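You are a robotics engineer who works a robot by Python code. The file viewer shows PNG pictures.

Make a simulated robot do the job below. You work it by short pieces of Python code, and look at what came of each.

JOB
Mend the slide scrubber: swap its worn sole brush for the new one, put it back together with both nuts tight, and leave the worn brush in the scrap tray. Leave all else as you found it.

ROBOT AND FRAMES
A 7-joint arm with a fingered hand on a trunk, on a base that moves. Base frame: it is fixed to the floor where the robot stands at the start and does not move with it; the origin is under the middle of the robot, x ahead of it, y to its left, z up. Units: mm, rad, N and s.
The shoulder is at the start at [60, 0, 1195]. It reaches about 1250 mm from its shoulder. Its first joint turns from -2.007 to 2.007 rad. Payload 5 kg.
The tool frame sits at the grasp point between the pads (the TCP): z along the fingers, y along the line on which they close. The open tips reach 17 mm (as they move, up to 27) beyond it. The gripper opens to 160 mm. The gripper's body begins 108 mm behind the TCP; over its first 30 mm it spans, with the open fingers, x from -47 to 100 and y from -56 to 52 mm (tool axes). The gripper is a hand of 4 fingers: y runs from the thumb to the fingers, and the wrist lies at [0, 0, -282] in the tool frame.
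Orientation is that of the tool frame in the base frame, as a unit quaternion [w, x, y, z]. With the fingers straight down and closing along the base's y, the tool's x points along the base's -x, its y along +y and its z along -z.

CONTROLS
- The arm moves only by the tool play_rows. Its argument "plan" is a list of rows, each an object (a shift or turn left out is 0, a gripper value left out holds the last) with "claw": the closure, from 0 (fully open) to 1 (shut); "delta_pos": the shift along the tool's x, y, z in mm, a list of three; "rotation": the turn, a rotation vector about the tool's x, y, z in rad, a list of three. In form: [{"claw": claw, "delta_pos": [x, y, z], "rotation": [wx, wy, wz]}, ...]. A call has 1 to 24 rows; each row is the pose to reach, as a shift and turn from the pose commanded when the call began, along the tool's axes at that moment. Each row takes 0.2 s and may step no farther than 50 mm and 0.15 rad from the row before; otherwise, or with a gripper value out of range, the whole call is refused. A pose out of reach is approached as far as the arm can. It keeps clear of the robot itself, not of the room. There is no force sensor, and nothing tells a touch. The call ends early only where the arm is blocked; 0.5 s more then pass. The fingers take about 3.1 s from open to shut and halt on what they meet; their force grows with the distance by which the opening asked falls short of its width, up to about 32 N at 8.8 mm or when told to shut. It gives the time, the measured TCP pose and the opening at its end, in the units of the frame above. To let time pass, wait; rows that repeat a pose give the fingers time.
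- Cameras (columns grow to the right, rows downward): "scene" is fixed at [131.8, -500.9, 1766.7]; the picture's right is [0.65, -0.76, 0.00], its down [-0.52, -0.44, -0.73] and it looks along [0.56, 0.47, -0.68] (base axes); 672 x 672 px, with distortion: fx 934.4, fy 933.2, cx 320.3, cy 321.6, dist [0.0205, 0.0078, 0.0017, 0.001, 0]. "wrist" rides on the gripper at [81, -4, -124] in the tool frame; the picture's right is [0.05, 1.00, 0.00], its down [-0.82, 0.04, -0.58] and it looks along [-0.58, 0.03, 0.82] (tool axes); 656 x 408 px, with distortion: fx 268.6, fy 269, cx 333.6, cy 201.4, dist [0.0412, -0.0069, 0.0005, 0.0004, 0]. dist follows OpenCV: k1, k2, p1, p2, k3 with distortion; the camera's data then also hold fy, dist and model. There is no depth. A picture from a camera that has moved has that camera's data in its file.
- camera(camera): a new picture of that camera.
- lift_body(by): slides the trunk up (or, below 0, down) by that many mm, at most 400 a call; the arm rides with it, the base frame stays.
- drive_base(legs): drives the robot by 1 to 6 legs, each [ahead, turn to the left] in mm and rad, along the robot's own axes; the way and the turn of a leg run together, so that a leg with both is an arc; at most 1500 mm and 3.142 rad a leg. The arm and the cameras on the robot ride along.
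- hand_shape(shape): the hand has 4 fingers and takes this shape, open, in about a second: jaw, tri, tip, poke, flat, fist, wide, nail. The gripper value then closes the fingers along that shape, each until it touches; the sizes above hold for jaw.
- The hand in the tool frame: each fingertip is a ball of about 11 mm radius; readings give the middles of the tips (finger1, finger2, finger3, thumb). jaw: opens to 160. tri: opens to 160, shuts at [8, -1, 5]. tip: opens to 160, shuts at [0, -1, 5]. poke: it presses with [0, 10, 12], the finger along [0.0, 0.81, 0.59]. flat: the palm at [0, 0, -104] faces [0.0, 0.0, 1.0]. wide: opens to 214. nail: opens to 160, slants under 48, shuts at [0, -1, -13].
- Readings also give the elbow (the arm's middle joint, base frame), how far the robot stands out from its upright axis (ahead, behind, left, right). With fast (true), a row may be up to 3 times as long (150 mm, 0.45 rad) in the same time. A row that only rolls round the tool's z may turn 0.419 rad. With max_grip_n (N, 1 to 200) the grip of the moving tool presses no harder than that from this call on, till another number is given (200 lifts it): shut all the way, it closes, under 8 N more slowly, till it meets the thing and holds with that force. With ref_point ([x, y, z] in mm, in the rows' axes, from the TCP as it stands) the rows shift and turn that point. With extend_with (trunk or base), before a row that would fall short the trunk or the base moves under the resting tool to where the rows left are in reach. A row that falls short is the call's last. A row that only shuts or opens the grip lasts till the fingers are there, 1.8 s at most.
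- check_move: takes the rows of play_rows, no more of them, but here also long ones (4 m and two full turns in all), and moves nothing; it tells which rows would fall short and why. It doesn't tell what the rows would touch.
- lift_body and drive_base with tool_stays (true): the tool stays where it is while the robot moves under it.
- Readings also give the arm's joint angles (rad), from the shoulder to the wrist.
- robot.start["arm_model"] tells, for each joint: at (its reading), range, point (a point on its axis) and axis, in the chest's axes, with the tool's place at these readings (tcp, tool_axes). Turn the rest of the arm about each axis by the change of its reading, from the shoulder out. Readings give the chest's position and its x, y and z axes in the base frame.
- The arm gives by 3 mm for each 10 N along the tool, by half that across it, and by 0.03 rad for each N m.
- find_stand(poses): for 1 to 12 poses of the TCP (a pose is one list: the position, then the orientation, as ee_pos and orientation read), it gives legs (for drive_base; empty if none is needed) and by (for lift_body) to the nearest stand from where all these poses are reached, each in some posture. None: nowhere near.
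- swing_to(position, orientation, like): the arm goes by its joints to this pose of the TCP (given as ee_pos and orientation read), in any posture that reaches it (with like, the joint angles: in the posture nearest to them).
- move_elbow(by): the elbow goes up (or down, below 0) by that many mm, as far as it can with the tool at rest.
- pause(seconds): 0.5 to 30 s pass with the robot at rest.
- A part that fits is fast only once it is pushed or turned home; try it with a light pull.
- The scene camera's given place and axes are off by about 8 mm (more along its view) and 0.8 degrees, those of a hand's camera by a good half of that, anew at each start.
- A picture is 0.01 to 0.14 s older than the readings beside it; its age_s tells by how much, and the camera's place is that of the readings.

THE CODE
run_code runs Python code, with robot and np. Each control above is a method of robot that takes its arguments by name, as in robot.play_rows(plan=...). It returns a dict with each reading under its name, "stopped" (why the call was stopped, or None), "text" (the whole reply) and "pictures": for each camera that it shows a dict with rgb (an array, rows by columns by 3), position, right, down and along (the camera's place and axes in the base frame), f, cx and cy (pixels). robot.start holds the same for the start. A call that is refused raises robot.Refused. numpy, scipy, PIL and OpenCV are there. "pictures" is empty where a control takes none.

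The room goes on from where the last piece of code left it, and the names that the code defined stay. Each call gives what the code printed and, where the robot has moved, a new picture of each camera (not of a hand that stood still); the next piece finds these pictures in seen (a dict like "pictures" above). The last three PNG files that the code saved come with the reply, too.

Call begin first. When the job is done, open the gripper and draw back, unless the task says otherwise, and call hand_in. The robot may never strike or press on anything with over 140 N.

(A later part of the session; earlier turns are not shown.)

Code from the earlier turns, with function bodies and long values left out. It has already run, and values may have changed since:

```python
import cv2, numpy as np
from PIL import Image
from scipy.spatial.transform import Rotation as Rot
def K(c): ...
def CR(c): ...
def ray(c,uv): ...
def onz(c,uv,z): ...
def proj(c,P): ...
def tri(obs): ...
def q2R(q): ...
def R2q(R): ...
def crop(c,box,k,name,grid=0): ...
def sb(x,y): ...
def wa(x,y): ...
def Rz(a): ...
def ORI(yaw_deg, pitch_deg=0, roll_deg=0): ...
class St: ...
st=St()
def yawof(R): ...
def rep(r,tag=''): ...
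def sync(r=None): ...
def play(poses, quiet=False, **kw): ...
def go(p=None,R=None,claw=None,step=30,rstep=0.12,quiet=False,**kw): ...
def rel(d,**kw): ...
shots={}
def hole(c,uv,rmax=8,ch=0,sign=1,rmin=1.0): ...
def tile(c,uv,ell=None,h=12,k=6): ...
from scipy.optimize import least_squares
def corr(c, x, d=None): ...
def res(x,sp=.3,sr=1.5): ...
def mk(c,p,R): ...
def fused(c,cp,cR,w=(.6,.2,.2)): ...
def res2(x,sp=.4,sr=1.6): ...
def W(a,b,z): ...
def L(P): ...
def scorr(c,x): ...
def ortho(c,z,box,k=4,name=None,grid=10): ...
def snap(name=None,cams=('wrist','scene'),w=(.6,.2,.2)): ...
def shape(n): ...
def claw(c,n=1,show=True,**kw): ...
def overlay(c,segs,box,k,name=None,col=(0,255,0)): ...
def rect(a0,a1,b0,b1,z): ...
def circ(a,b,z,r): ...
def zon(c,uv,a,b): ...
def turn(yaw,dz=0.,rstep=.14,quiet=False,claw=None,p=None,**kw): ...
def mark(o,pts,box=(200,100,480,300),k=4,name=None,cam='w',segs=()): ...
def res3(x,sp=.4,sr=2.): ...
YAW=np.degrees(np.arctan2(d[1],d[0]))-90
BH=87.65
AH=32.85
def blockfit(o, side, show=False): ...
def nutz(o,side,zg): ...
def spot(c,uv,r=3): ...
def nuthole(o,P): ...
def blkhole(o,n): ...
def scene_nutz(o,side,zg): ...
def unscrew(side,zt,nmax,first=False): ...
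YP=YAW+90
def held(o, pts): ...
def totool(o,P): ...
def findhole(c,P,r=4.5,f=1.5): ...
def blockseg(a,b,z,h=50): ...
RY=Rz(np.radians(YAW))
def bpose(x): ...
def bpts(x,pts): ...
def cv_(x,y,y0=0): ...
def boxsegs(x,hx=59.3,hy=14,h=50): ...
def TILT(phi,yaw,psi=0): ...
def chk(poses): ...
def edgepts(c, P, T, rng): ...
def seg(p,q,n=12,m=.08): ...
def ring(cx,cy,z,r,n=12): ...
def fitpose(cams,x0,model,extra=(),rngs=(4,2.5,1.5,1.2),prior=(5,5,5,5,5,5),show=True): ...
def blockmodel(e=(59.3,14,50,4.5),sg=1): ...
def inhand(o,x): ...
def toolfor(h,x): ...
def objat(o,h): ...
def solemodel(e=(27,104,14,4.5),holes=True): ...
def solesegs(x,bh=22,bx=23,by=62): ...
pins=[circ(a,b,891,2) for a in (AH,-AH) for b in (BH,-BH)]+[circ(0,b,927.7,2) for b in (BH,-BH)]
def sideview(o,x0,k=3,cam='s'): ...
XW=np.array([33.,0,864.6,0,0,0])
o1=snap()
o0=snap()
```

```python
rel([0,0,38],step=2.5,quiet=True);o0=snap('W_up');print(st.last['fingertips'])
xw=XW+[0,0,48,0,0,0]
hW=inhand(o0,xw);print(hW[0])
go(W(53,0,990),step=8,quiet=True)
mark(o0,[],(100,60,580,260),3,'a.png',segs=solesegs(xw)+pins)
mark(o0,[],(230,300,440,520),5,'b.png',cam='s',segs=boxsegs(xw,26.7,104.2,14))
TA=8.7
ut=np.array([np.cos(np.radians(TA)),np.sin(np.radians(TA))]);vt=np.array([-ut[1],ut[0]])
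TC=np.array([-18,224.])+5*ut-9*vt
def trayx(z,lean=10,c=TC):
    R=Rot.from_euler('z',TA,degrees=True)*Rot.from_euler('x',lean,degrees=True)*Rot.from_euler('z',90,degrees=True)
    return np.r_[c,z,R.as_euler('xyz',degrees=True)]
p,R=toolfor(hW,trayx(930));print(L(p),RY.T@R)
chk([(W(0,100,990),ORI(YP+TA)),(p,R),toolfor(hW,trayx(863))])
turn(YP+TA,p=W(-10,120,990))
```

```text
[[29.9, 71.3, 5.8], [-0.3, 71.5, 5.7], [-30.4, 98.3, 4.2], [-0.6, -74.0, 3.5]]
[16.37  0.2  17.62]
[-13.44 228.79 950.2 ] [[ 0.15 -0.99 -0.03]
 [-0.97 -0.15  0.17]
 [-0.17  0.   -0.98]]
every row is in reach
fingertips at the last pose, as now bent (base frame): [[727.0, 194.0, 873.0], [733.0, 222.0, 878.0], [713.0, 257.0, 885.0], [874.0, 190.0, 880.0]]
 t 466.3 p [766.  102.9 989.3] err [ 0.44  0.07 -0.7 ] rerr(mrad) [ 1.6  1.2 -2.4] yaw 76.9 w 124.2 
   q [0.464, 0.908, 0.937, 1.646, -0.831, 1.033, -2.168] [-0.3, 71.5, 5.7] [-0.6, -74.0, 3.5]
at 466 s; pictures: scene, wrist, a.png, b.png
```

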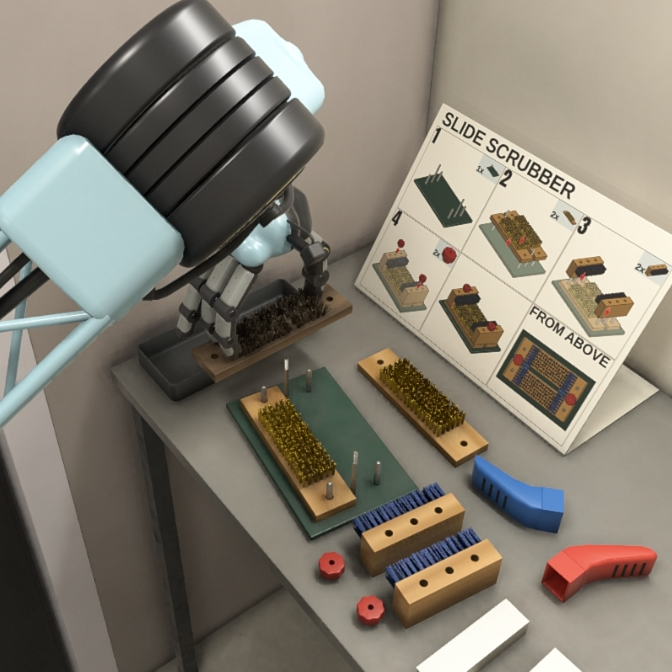

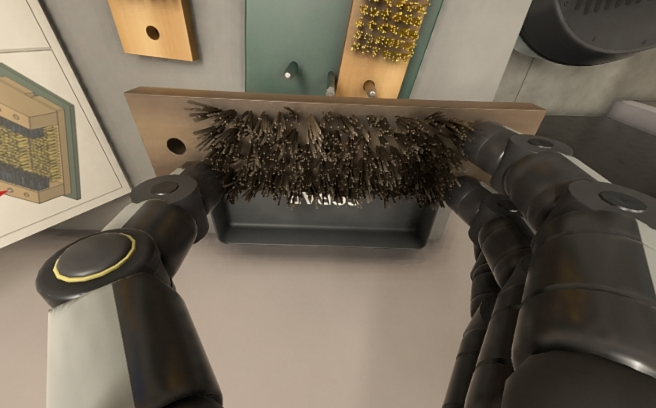

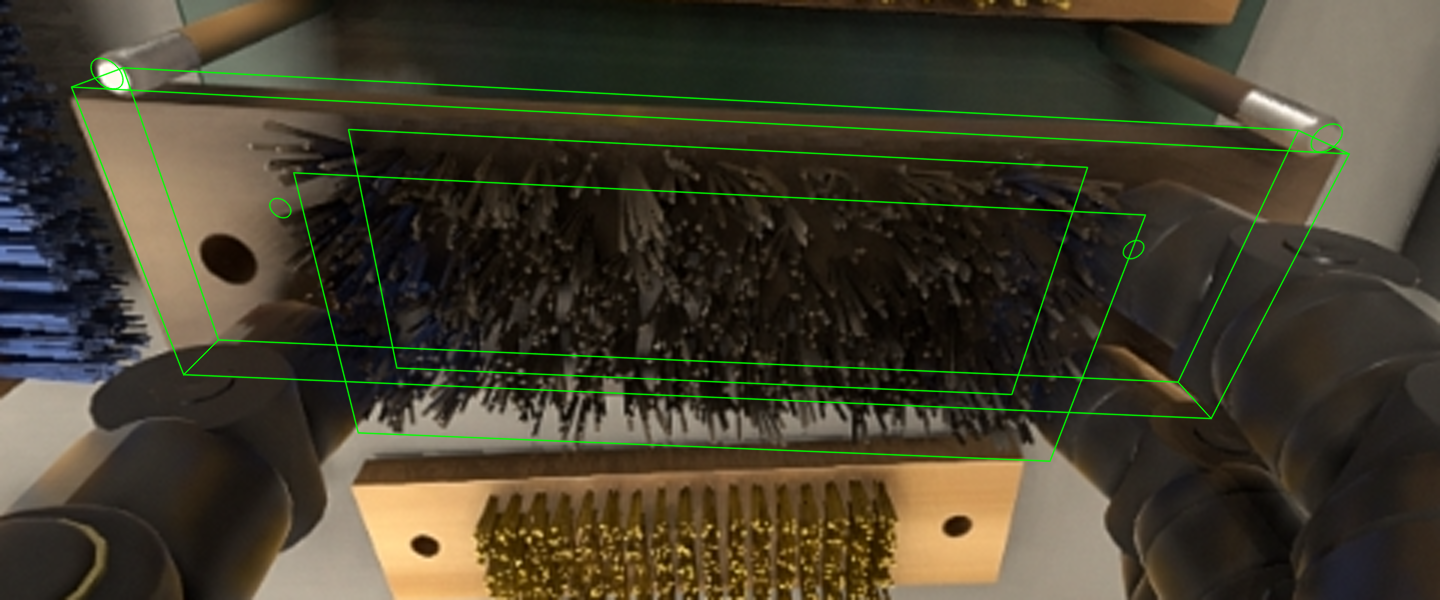

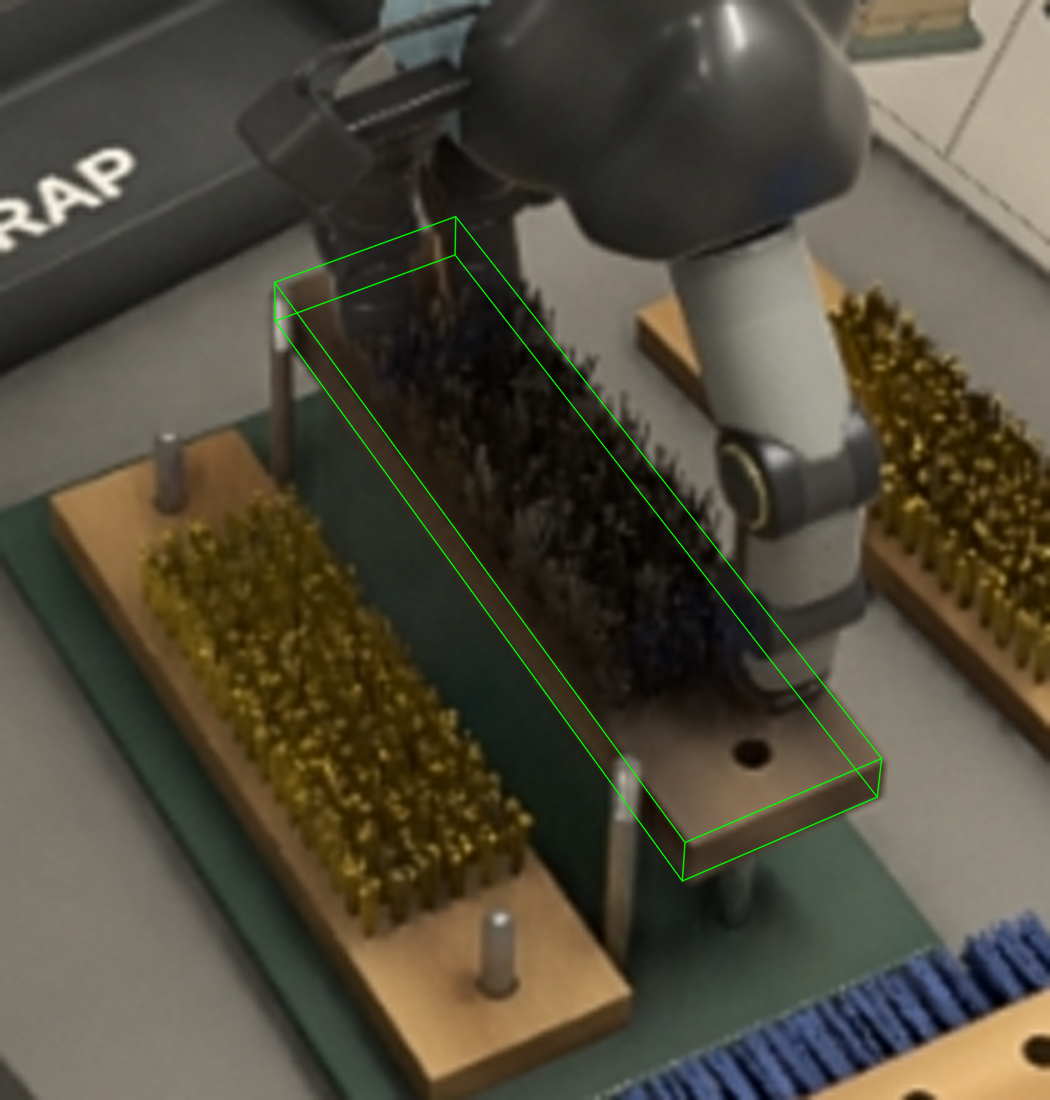

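```python
go(*toolfor(hW,trayx(965)),step=20,quiet=True)
go(*toolfor(hW,trayx(905)),step=10);o0=snap()
def traysegs():
    c=np.array([-18,224.]);out=[]
    for z,hl,hw in ((877,120,48),(844.5,115,43)):
        out.append([W(*(c+i*hl*ut+j*hw*vt),z) for i,j in ((1,1),(1,-1),(-1,-1),(-1,1),(1,1))])
    return out
mark(o0,[],(60,40,620,330),2,'a.png',segs=boxsegs(trayx(905),26.7,104.2,14)+traysegs())
mark(o0,[],(110,220,370,420),5,'b.png',cam='s',segs=boxsegs(trayx(905),26.7,104.2,14)+traysegs())
```

```text
t 469.8 p [802.4 204.9 925.5] err [-0.07 -0.33  0.3 ] rerr(mrad) [-1.   4.4 -1.3] yaw 77.0 w 124.6
at 470 s; pictures: scene, wrist, a.png, b.png
```

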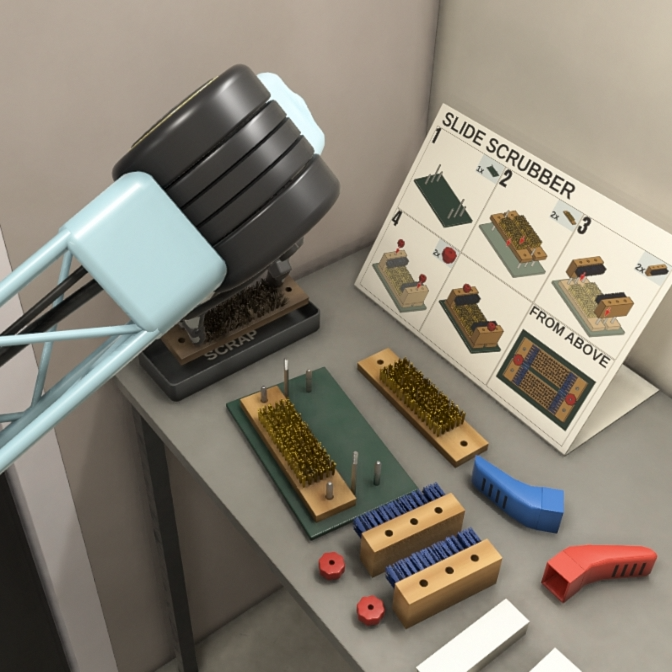

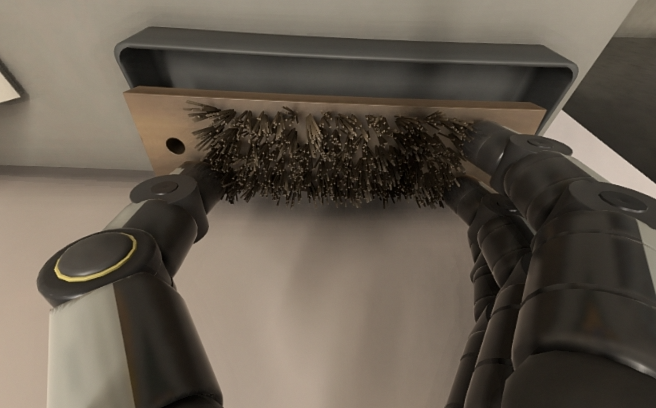

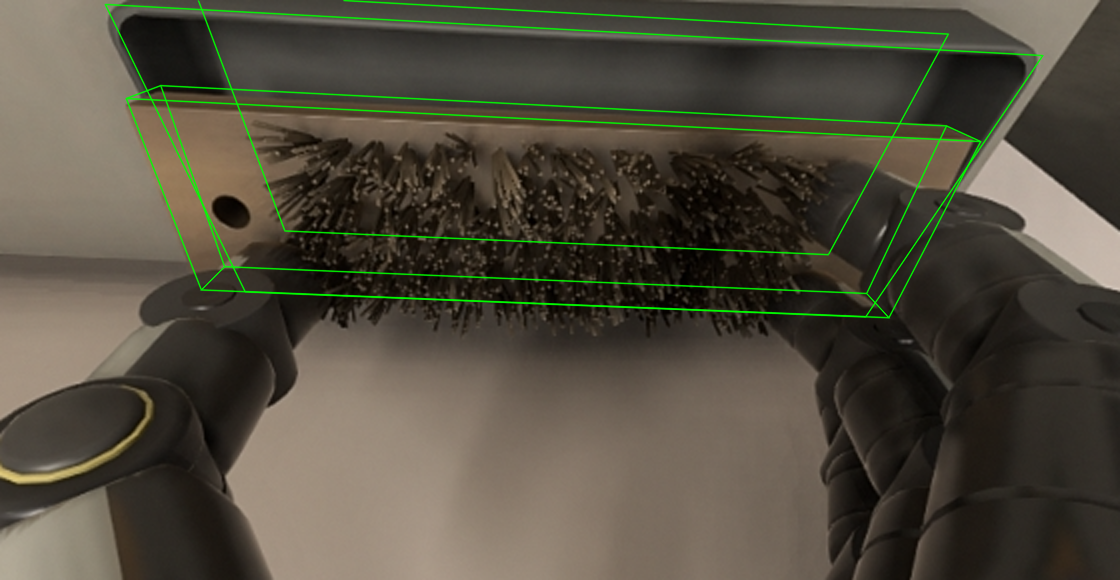

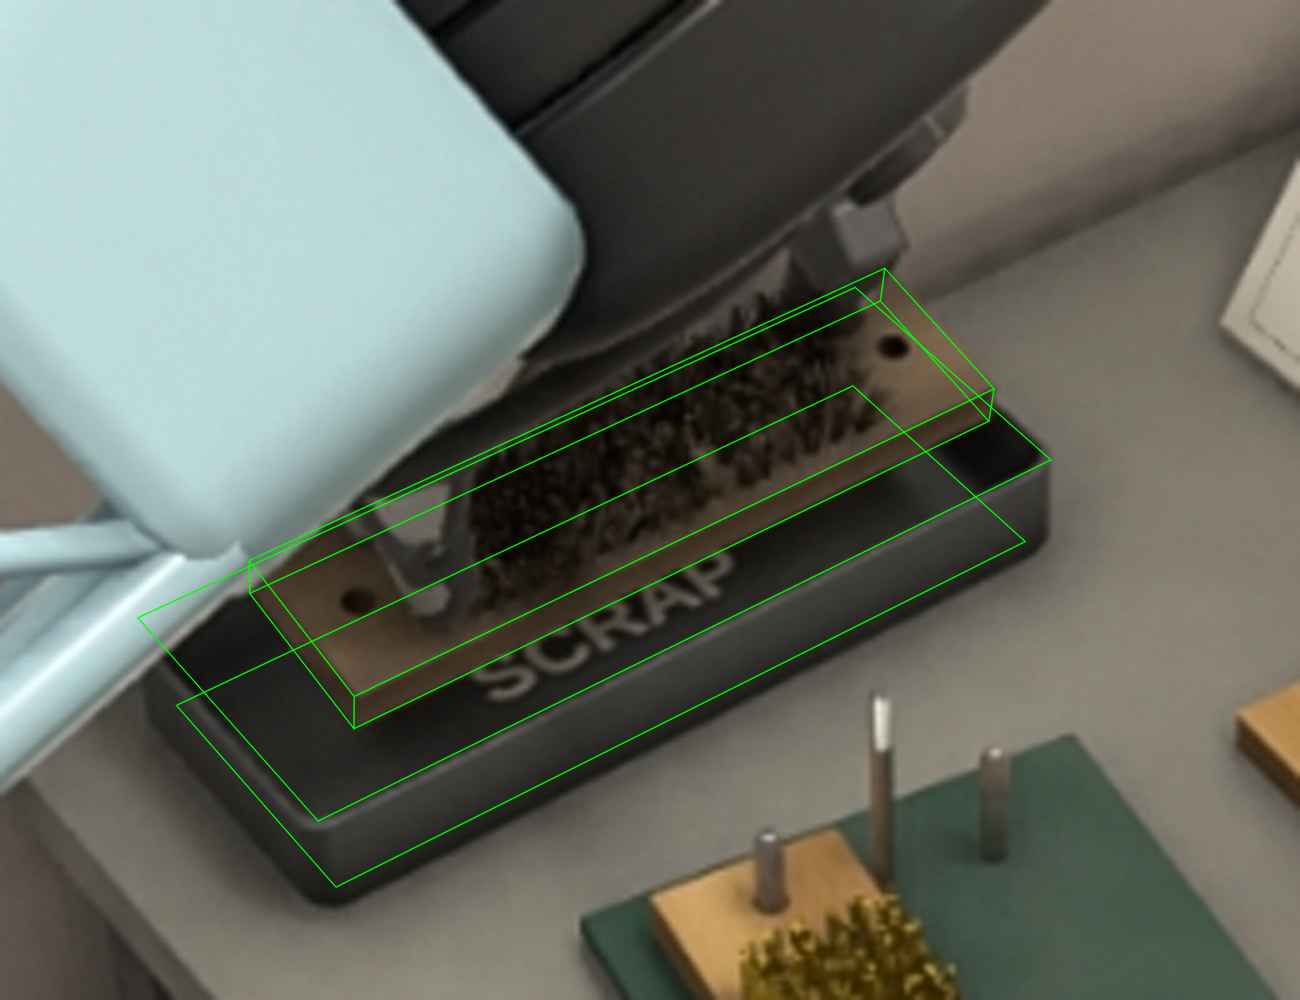

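```python
go(*toolfor(hW,trayx(875,8)),step=5,quiet=True)
go(*toolfor(hW,trayx(862.3,8)),step=2);o0=snap()
claw(.17,3);o1=snap()
go(st.p+RY@np.array([0,-4,45]),step=6,quiet=True)
go(W(-10,150,995),ORI(YP+TA));o2=snap()
Image.fromarray(np.vstack([o['w']['rgb'] for o in (o0,o1,o2)])).save('a.png')
mark(o2,[],(110,220,370,420),4,'b.png',cam='s',segs=traysegs())
```

```text
t 473.4 p [802.  205.5 881.6] err [-0.63 -0.41 -0.43] rerr(mrad) [ 0.7  1.6 -1.2] yaw 77.0 w 124.5 
claw 0.170 t 475.1 w 132.3 [[30.4, 76.5, 6.6], [0.1, 76.7, 5.9], [-30.3, 124.4, -14.1], [0.2, -79.2, 4.0]]
 t 478.5 p [776.1 130.7 995. ] err [-0.52 -0.02  0.  ] rerr(mrad) [ 1.2 -1.6 -2.4] yaw 76.9 w 132.4
at 478 s; pictures: scene, wrist, a.png, b.png
```

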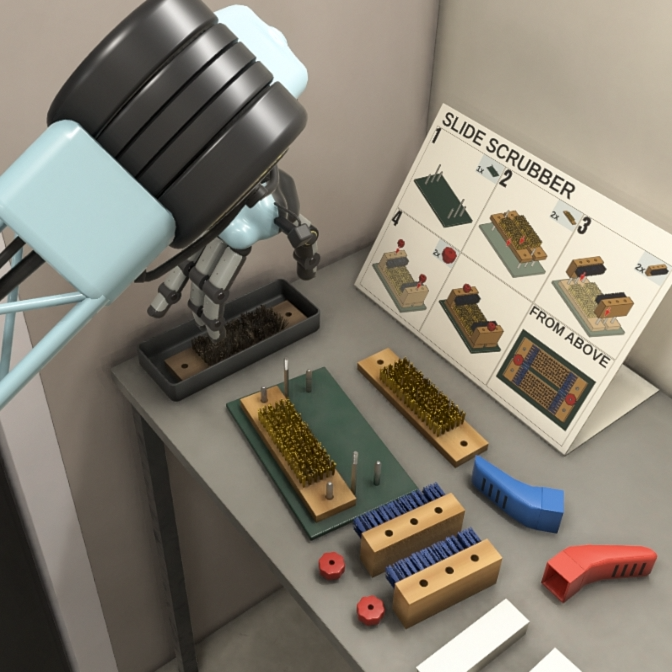

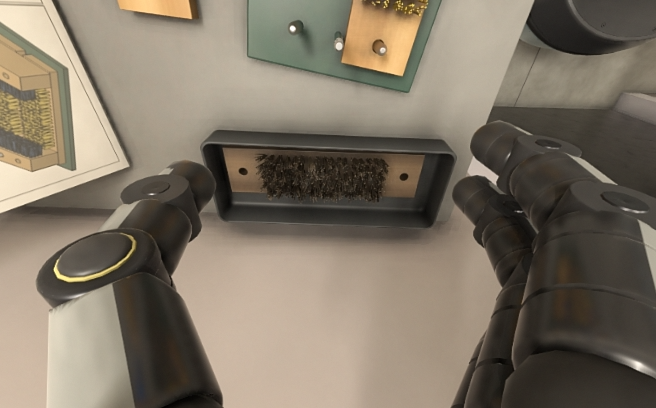

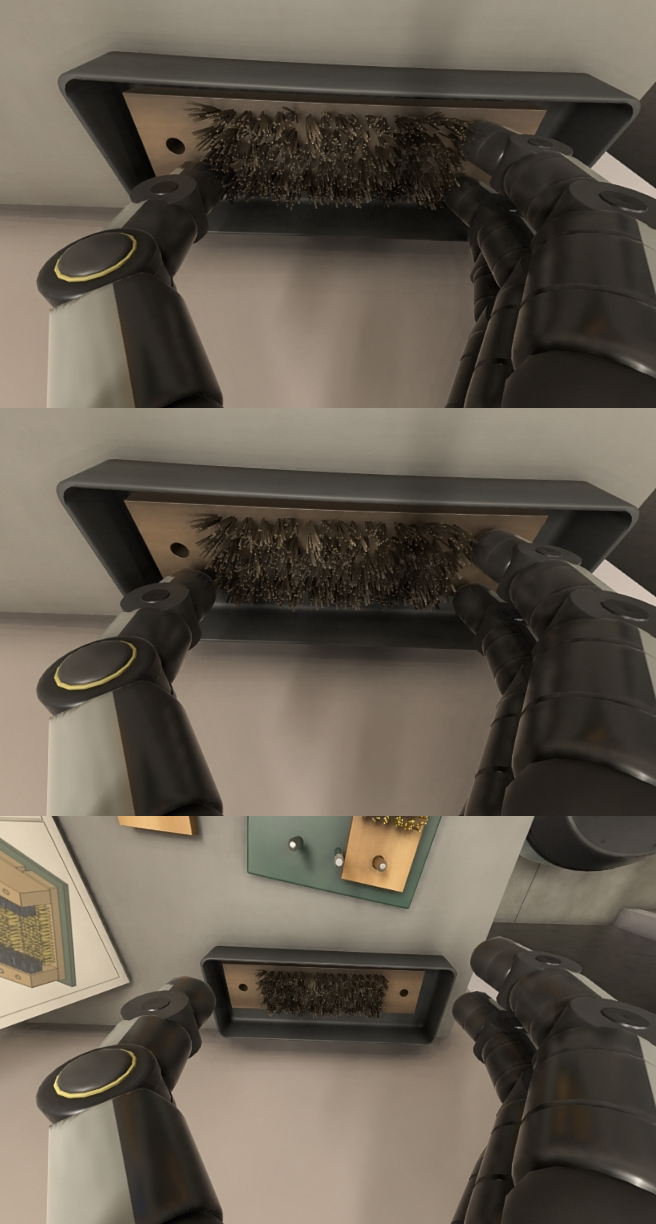

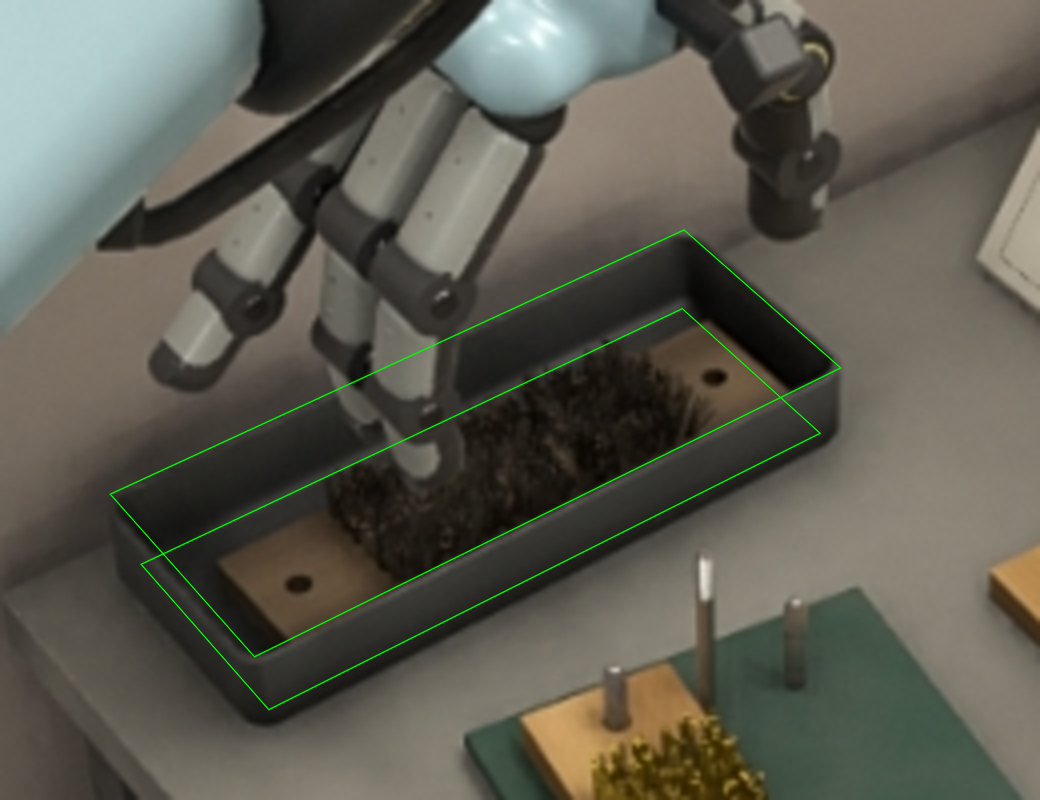

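```python
XN6=np.array([152.32,-.7,854.7,0,0,5.72])
pg=bpts(XN6,[(16,0,17.8)])[0]
turn(YAW+5.72,p=W(60,0,995),quiet=True)
go([pg[0],pg[1],960],quiet=True)
go([pg[0],pg[1],900],step=15);o0=snap()
SM=solemodel((26.64,104.26,14,4.35))
def solemodel2(hx=26.64,hy=104.26,t=14):
    # edges that the hand camera sees with the brush in the three-finger grip
    return np.vstack([seg((-hx,hy,0),(-hx,-hy,0),30,.02),seg((-hx,hy,-t),(-hx,-hy,-t),30,.02),seg((-hx,-hy,0),(hx-8,-hy,0),14),seg((-hx,hy,0),(-hx+14,hy,0),8),ring(0,-BH,0,4.35,20)])
SM2=solemodel2()
go(pg,step=3);o1=snap();x1=fitpose([o1['w']],XN6,SM2)
claw(.3,5,max_grip_n=20);o2=snap();x2=fitpose([o2['w']],XN6,SM2)
Image.fromarray(np.vstack([mark(o,[],(100,60,580,260),3,segs=boxsegs(XN6,26.64,104.26,14)) for o in (o1,o2)])).save('a.png')
```

```text
t 483.9 p [885.9 -74.1 899.9] err [-1.43 -0.5  -0.1 ] rerr(mrad) [-2.   0.3 -1.2] yaw -16.0 w 132.4 
 t 486.3 p [886.3 -74.2 874. ] err [-1.03 -0.6   1.5 ] rerr(mrad) [-0.3 -2.  -1.2] yaw -16.0 w 132.4 
pose [153.64  -1.61 853.94   0.98  -1.13   6.01] n 91 / 102 med 0.125
claw 0.300 t 488.0 w 122.4 [[30.6, 71.6, 7.0], [-0.2, 71.5, 7.6], [-29.7, 100.6, 3.0], [0.1, -74.2, 4.3]]
pose [153.78  -0.46 854.27  -0.52  -1.1    5.94] n 90 / 102 med 0.168
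at 488 s; pictures: scene, wrist, a.png
```

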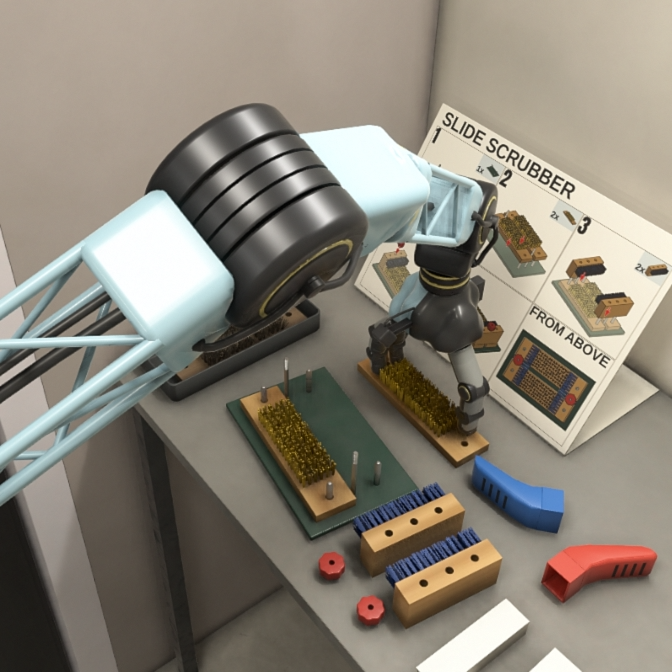

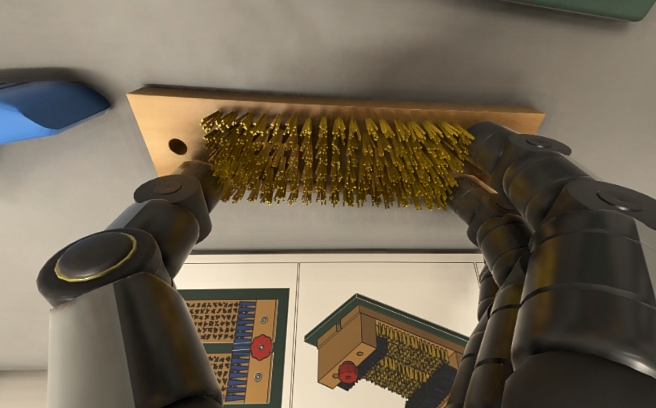

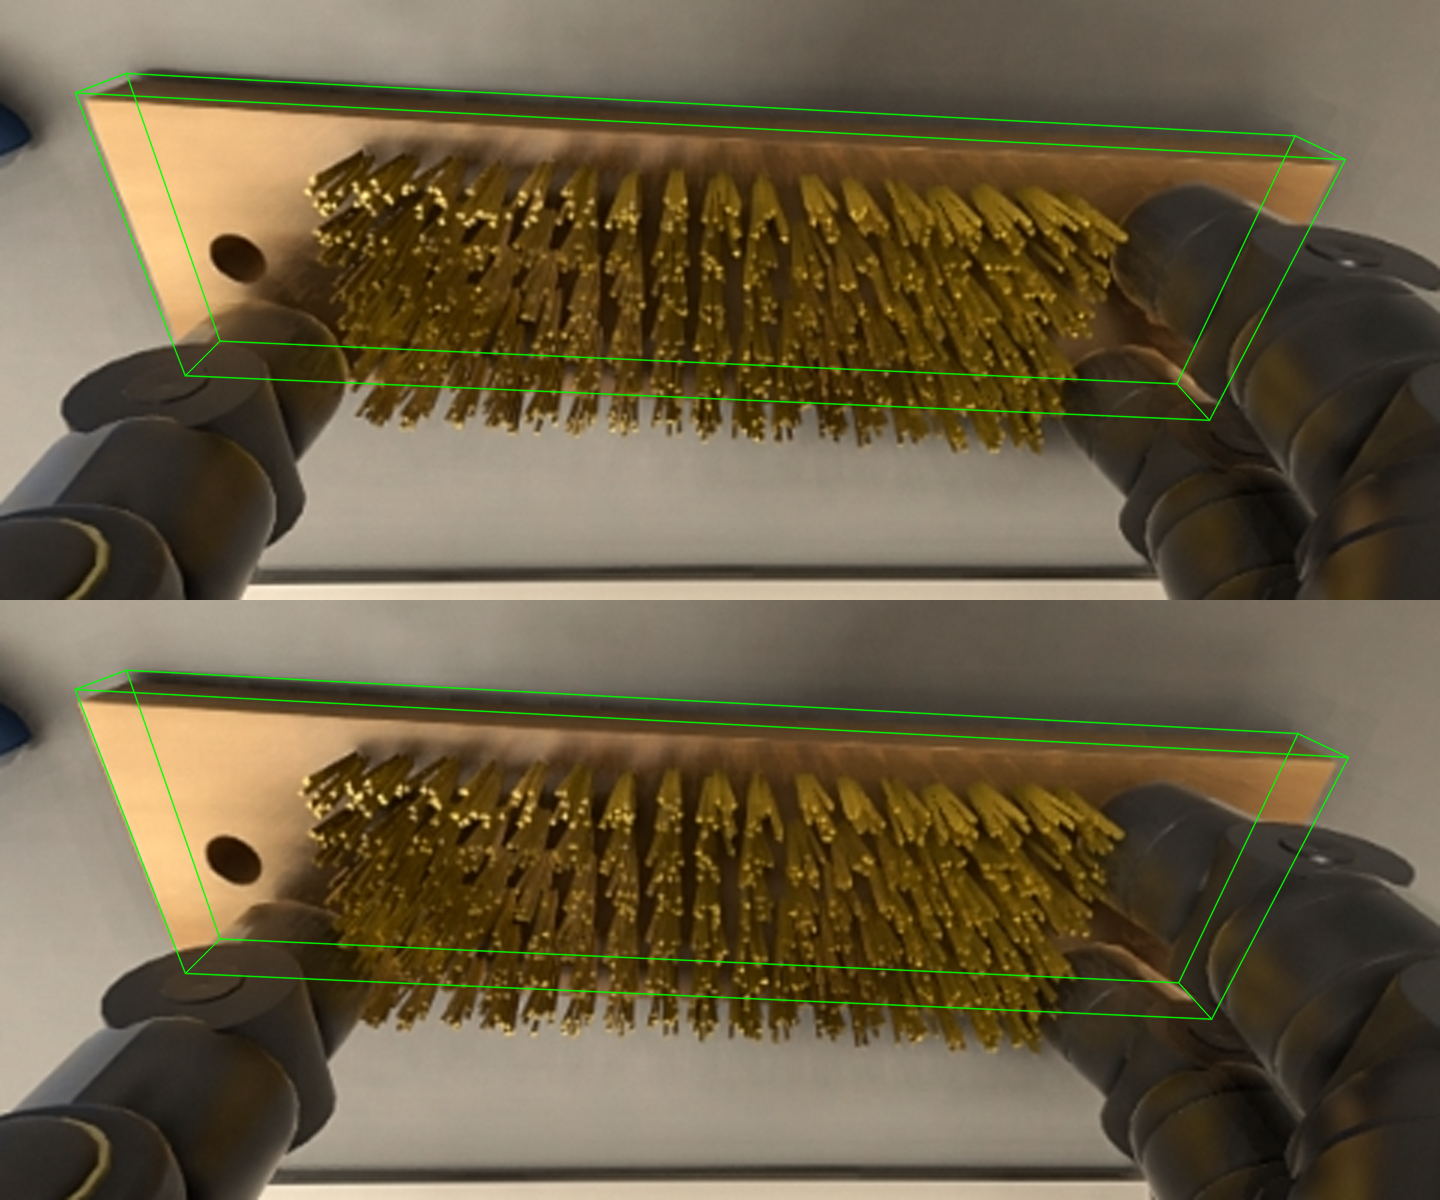

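```python
rel([0,0,12],step=3,quiet=True)
go([st.p[0],st.p[1],935],step=15,quiet=True)
turn(YAW,p=W(75,0,935),quiet=True)
go(W(52,0,933),step=6,quiet=True)
go(W(49,0,930.5),step=2);o0=snap()
oW=shots['W_up']
xa=fitpose([oW['w']],xw,SM2);xb=fitpose([o0['w']],xw,SM2)
print(inhand(oW,xa)[0],inhand(o0,xb)[0])
Image.fromarray(np.vstack([mark(o,[],(100,50,580,230),3,segs=boxsegs(x,26.64,104.26,14)+pins) for o,x in ((oW,xa),(o0,xb))])).save('a.png')
Image.fromarray(np.hstack([mark(o,[],(270,320,430,510),5,cam='s',segs=boxsegs(x,26.64,104.26,14)) for o,x in ((oW,xa),(o0,xb))])).save('b.png')
```

```text
t 493.7 p [776.7 -32.1 931.2] err [ 0.54 -1.64  0.7 ] rerr(mrad) [ 2.  -0.4 -0.7] yaw -21.7 w 125.4 
pose [ 33.56   0.65 912.37  -1.23  -0.57   0.3 ] n 86 / 102 med 0.115
pose [ 34.92  -0.36 912.29  -0.86  -0.16   0.07] n 91 / 102 med 0.101
[15.8   0.85 17.85] [14.24  0.19 18.66]
at 494 s; pictures: scene, wrist, a.png, b.png
```

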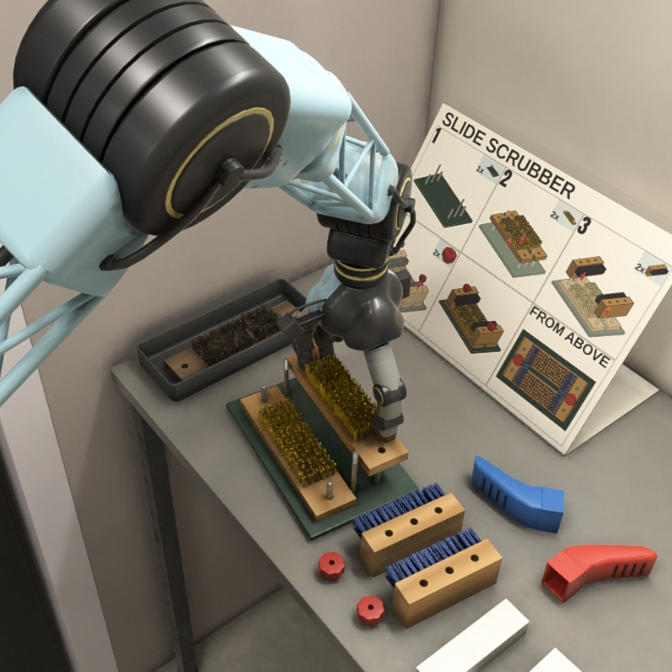

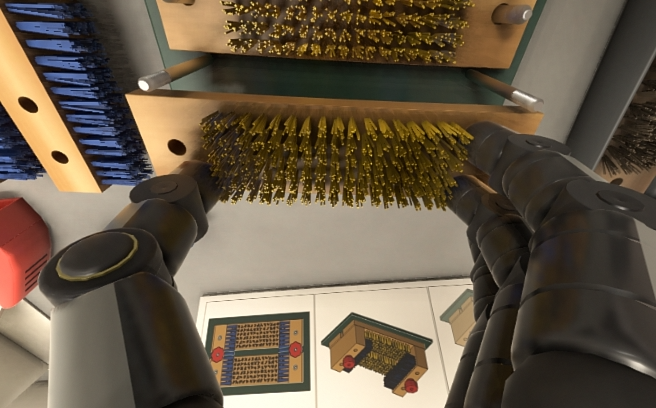

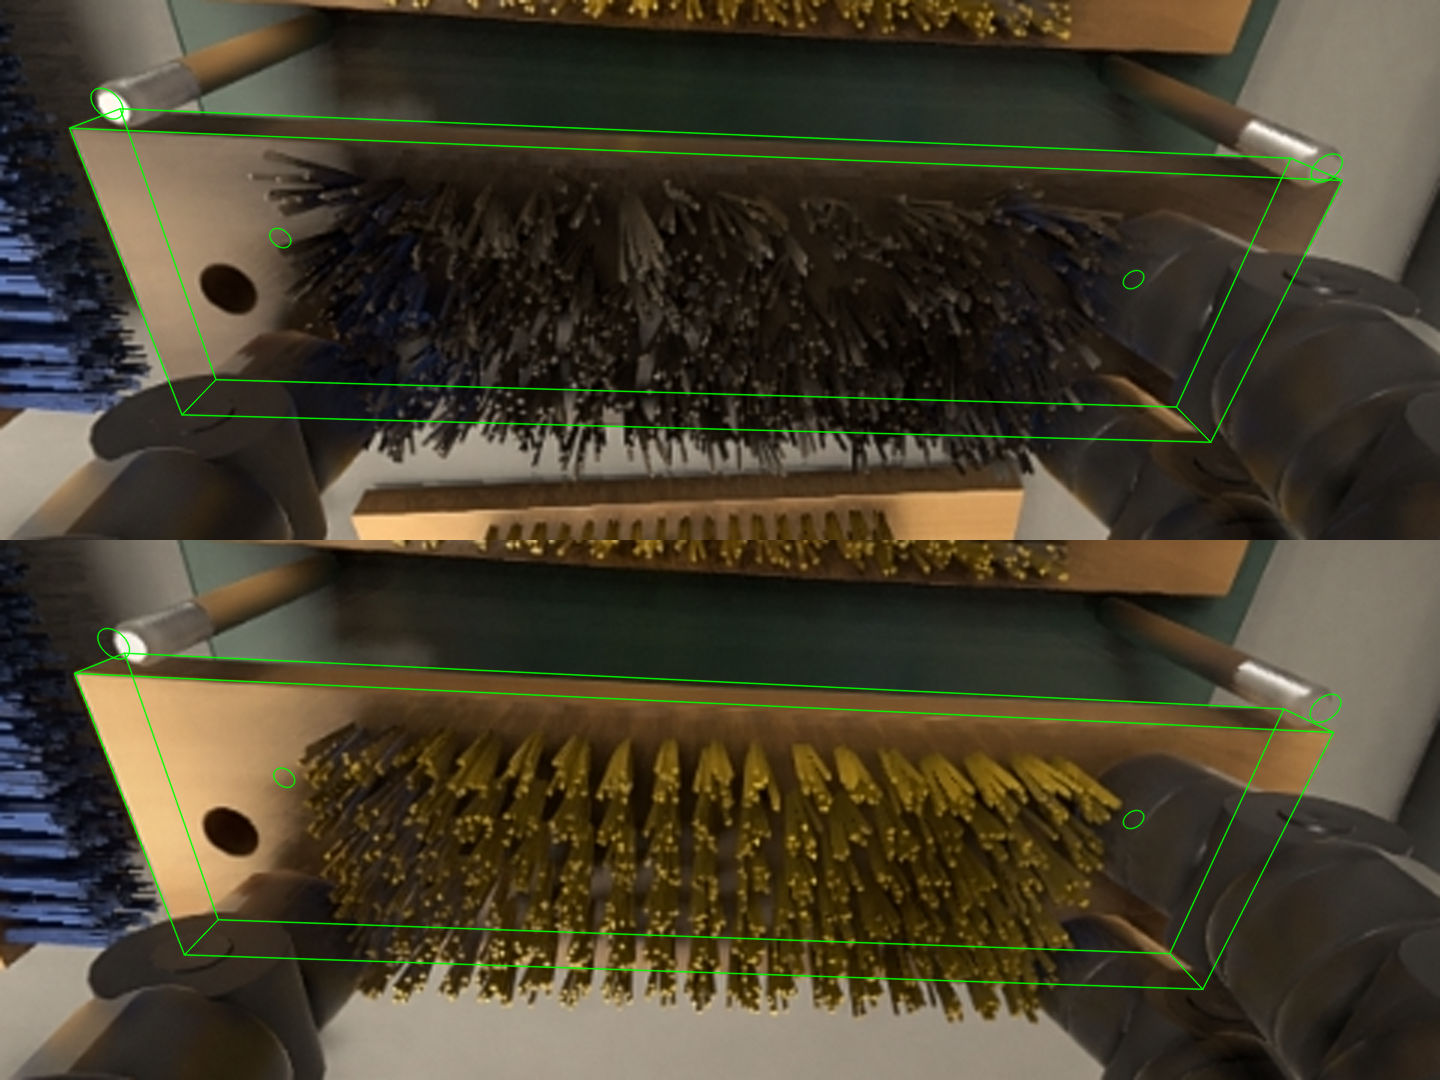

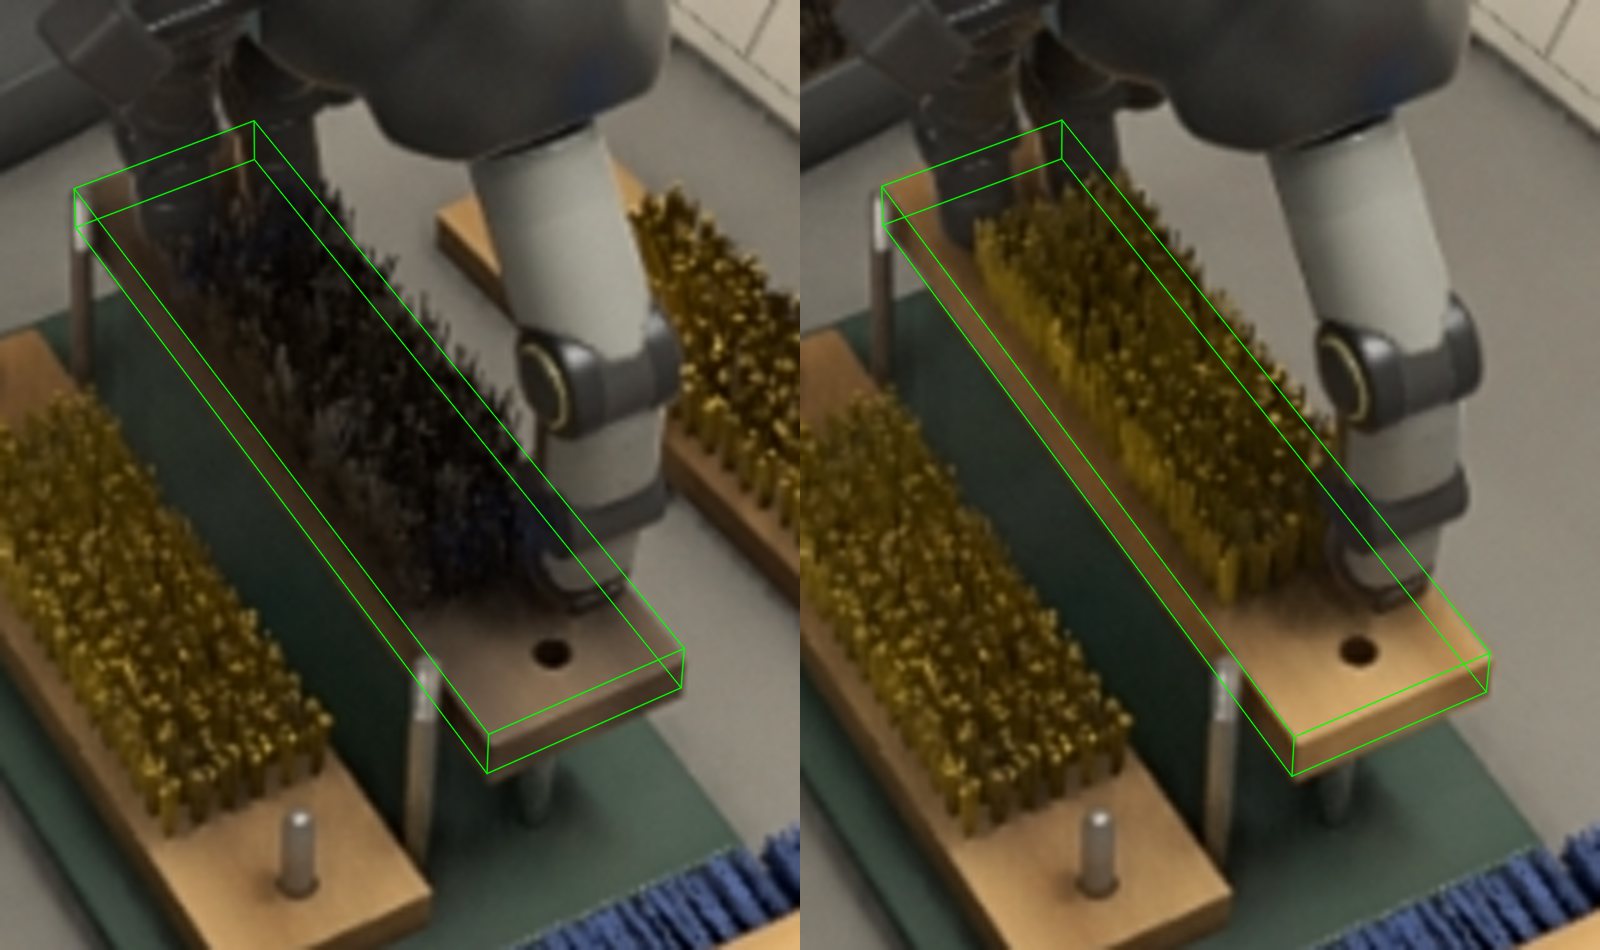

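```python
def cyl(c,a,b,z0,z1,r,n=8):
    P=W(a,b,0);d=(P-c['position'])[:2];D=np.linalg.norm(d);d/=D;q=np.array([-d[1],d[0]]);out=[]
    for sg in (1,-1):
        xy=P[:2]+sg*q*r*np.sqrt(1-(r/D)**2)-d*r*r/D
        out.append(seg((*xy,z0),(*xy,z1),n,0))
    return np.vstack(out)
def tobase(M,x):
    p,R=bpose(x);return np.c_[M[:,:3]@R.T+p,M[:,3:]@R.T]
def shiftcam(c,d):
    D=Rot.from_rotvec(d[3:]/1000).as_matrix();o=dict(c);o['tp']=c['tp']+d[:3];o['tR']=D@c['tR']
    o['position']=o['tp']+D@(c['position']-c['tp']);o['right'],o['down'],o['along']=(D@CR(c)).T;return o
def inimg(c,M,m=5):
    u=proj(c,M[:,:3]);h,w=c['rgb'].shape[:2];return M[(u[:,0]>m)&(u[:,0]<w-m)&(u[:,1]>m)&(u[:,1]<h-m)&(((M[:,:3]-c['position'])@c['along'])>10)]
def joint(o,x0,Mw,Ms,static,rngs=(4,2.5,1.5,1.2),show=True,name=None,box=(60,0,620,260),k=2.5,sbox=(270,320,430,510)):
    cw,csn=o['w'],o['s'];static=inimg(cw,static);x=np.r_[x0,np.zeros(6)];xs=x.copy();pr=np.r_[[5]*6,[.7]*3,[2.5]*3]
    edgepts(cw,static[:2,:3],static[:2,3:],1)
    def groups(x):
        c=shiftcam(cw,x[6:]);g=[(c,tobase(Mw,x[:6]),.2),(c,static,.25)]
        if Ms is not None: g.append((csn,tobase(Ms,x[:6]),.2))
        return g
    for rng in rngs:
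        E=[edgepts(c,M[:,:3],M[:,3:],rng if c['f']<500 else min(rng,2)) for c,M,_ in groups(x)]
        fn=lambda x:np.r_[np.concatenate([((proj(c,M[:,:3])-u)*n).sum(1)*ok/sg for (c,M,sg),(u,n,ok) in zip(groups(x),E)]),(x-xs)/pr]
        f=least_squares(fn,x,loss='cauchy');x=f.x
    if show: print('obj',x[:6],'cam',RY.T@x[6:9],RY.T@x[9:],'n',[int(e[2].sum()) for e in E],'med %.2f'%np.median(np.abs(f.fun[f.fun!=0])))
    o2=dict(o);o2['w']=shiftcam(cw,x[6:])
    if name:
        ims=[]
        for c,bx,kk,gs in ((o2['w'],box,k,groups(x)[:2]),(csn,sbox,(box[3]-box[1])*k/(sbox[3]-sbox[1]),groups(x)[2:])):
            I=crop(c,bx,kk,None)
            for _,M,_ in gs:
                for q in (proj(c,M[:,:3])-bx[:2]+.5)*kk-.5: cv2.circle(I,(int(round(q[0])),int(round(q[1]))),1,(0,255,0),-1)
            ims.append(I)
        hh=min(i.shape[0] for i in ims);Image.fromarray(np.hstack([i[:hh] for i in ims])).save(name)
    return x[:6],o2
def solestatic(c):
    M=[cyl(c,0,b,868,924,3,14) for b in (BH,-BH)]+[cyl(c,-AH,b,868,886,3.8,6) for b in (BH,-BH)]
    M+=[tobase(ring(0,b,927.5,2.0,10),[0]*6) for b in (BH,-BH)]+[tobase(ring(-AH,b,891,2.0,10),[0]*6) for b in (BH,-BH)]
    return np.vstack(M)
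hx,hy=26.64,104.26
SMs=np.vstack([ring(0,-BH,0,4.35,16),seg((-hx,-hy,0),(hx,-hy,0),10),seg((-hx,-hy,-14),(hx,-hy,-14),10),seg((hx,-hy,0),(hx,-85,0),5),seg((-hx,-70,-14),(-hx,85,-14),24),seg((-hx,-70,0),(-hx,95,0),24),seg((-hx+3,hy,0),(-hx+14,hy,0),5)])
xa,oa=joint(oW,xw,SM2,SMs,solestatic(oW['w']),name='a.png')
xb,ob=joint(o0,xb,SM2,SMs,solestatic(o0['w']),name='b.png',rngs=(6,4,2.5,1.5,1.2))
for x in (xa,xb): print([L(p) for p in bpts(x,[(0,BH,-14),(0,-BH,-14)])])
```

```text
obj [ 33.03  -1.34 912.74   0.13  -0.68   0.52] cam [-0.52 -0.36  0.47] [ 1.58 -0.88 -0.81] n [82, 83, 93] med 0.54
obj [ 34.15  -2.48 914.37   0.32  -0.11   0.4 ] cam [-0.82 -0.67  2.18] [ 1.15 -0.79  0.66] n [92, 81, 93] med 0.56
[array([ 32.4 ,  86.33, 898.94]), array([ 33.99, -88.96, 898.54])]
[array([ 33.57,  85.24, 900.86]), array([ 34.78, -90.05, 899.89])]
at 494 s; pictures: a.png, b.png
```

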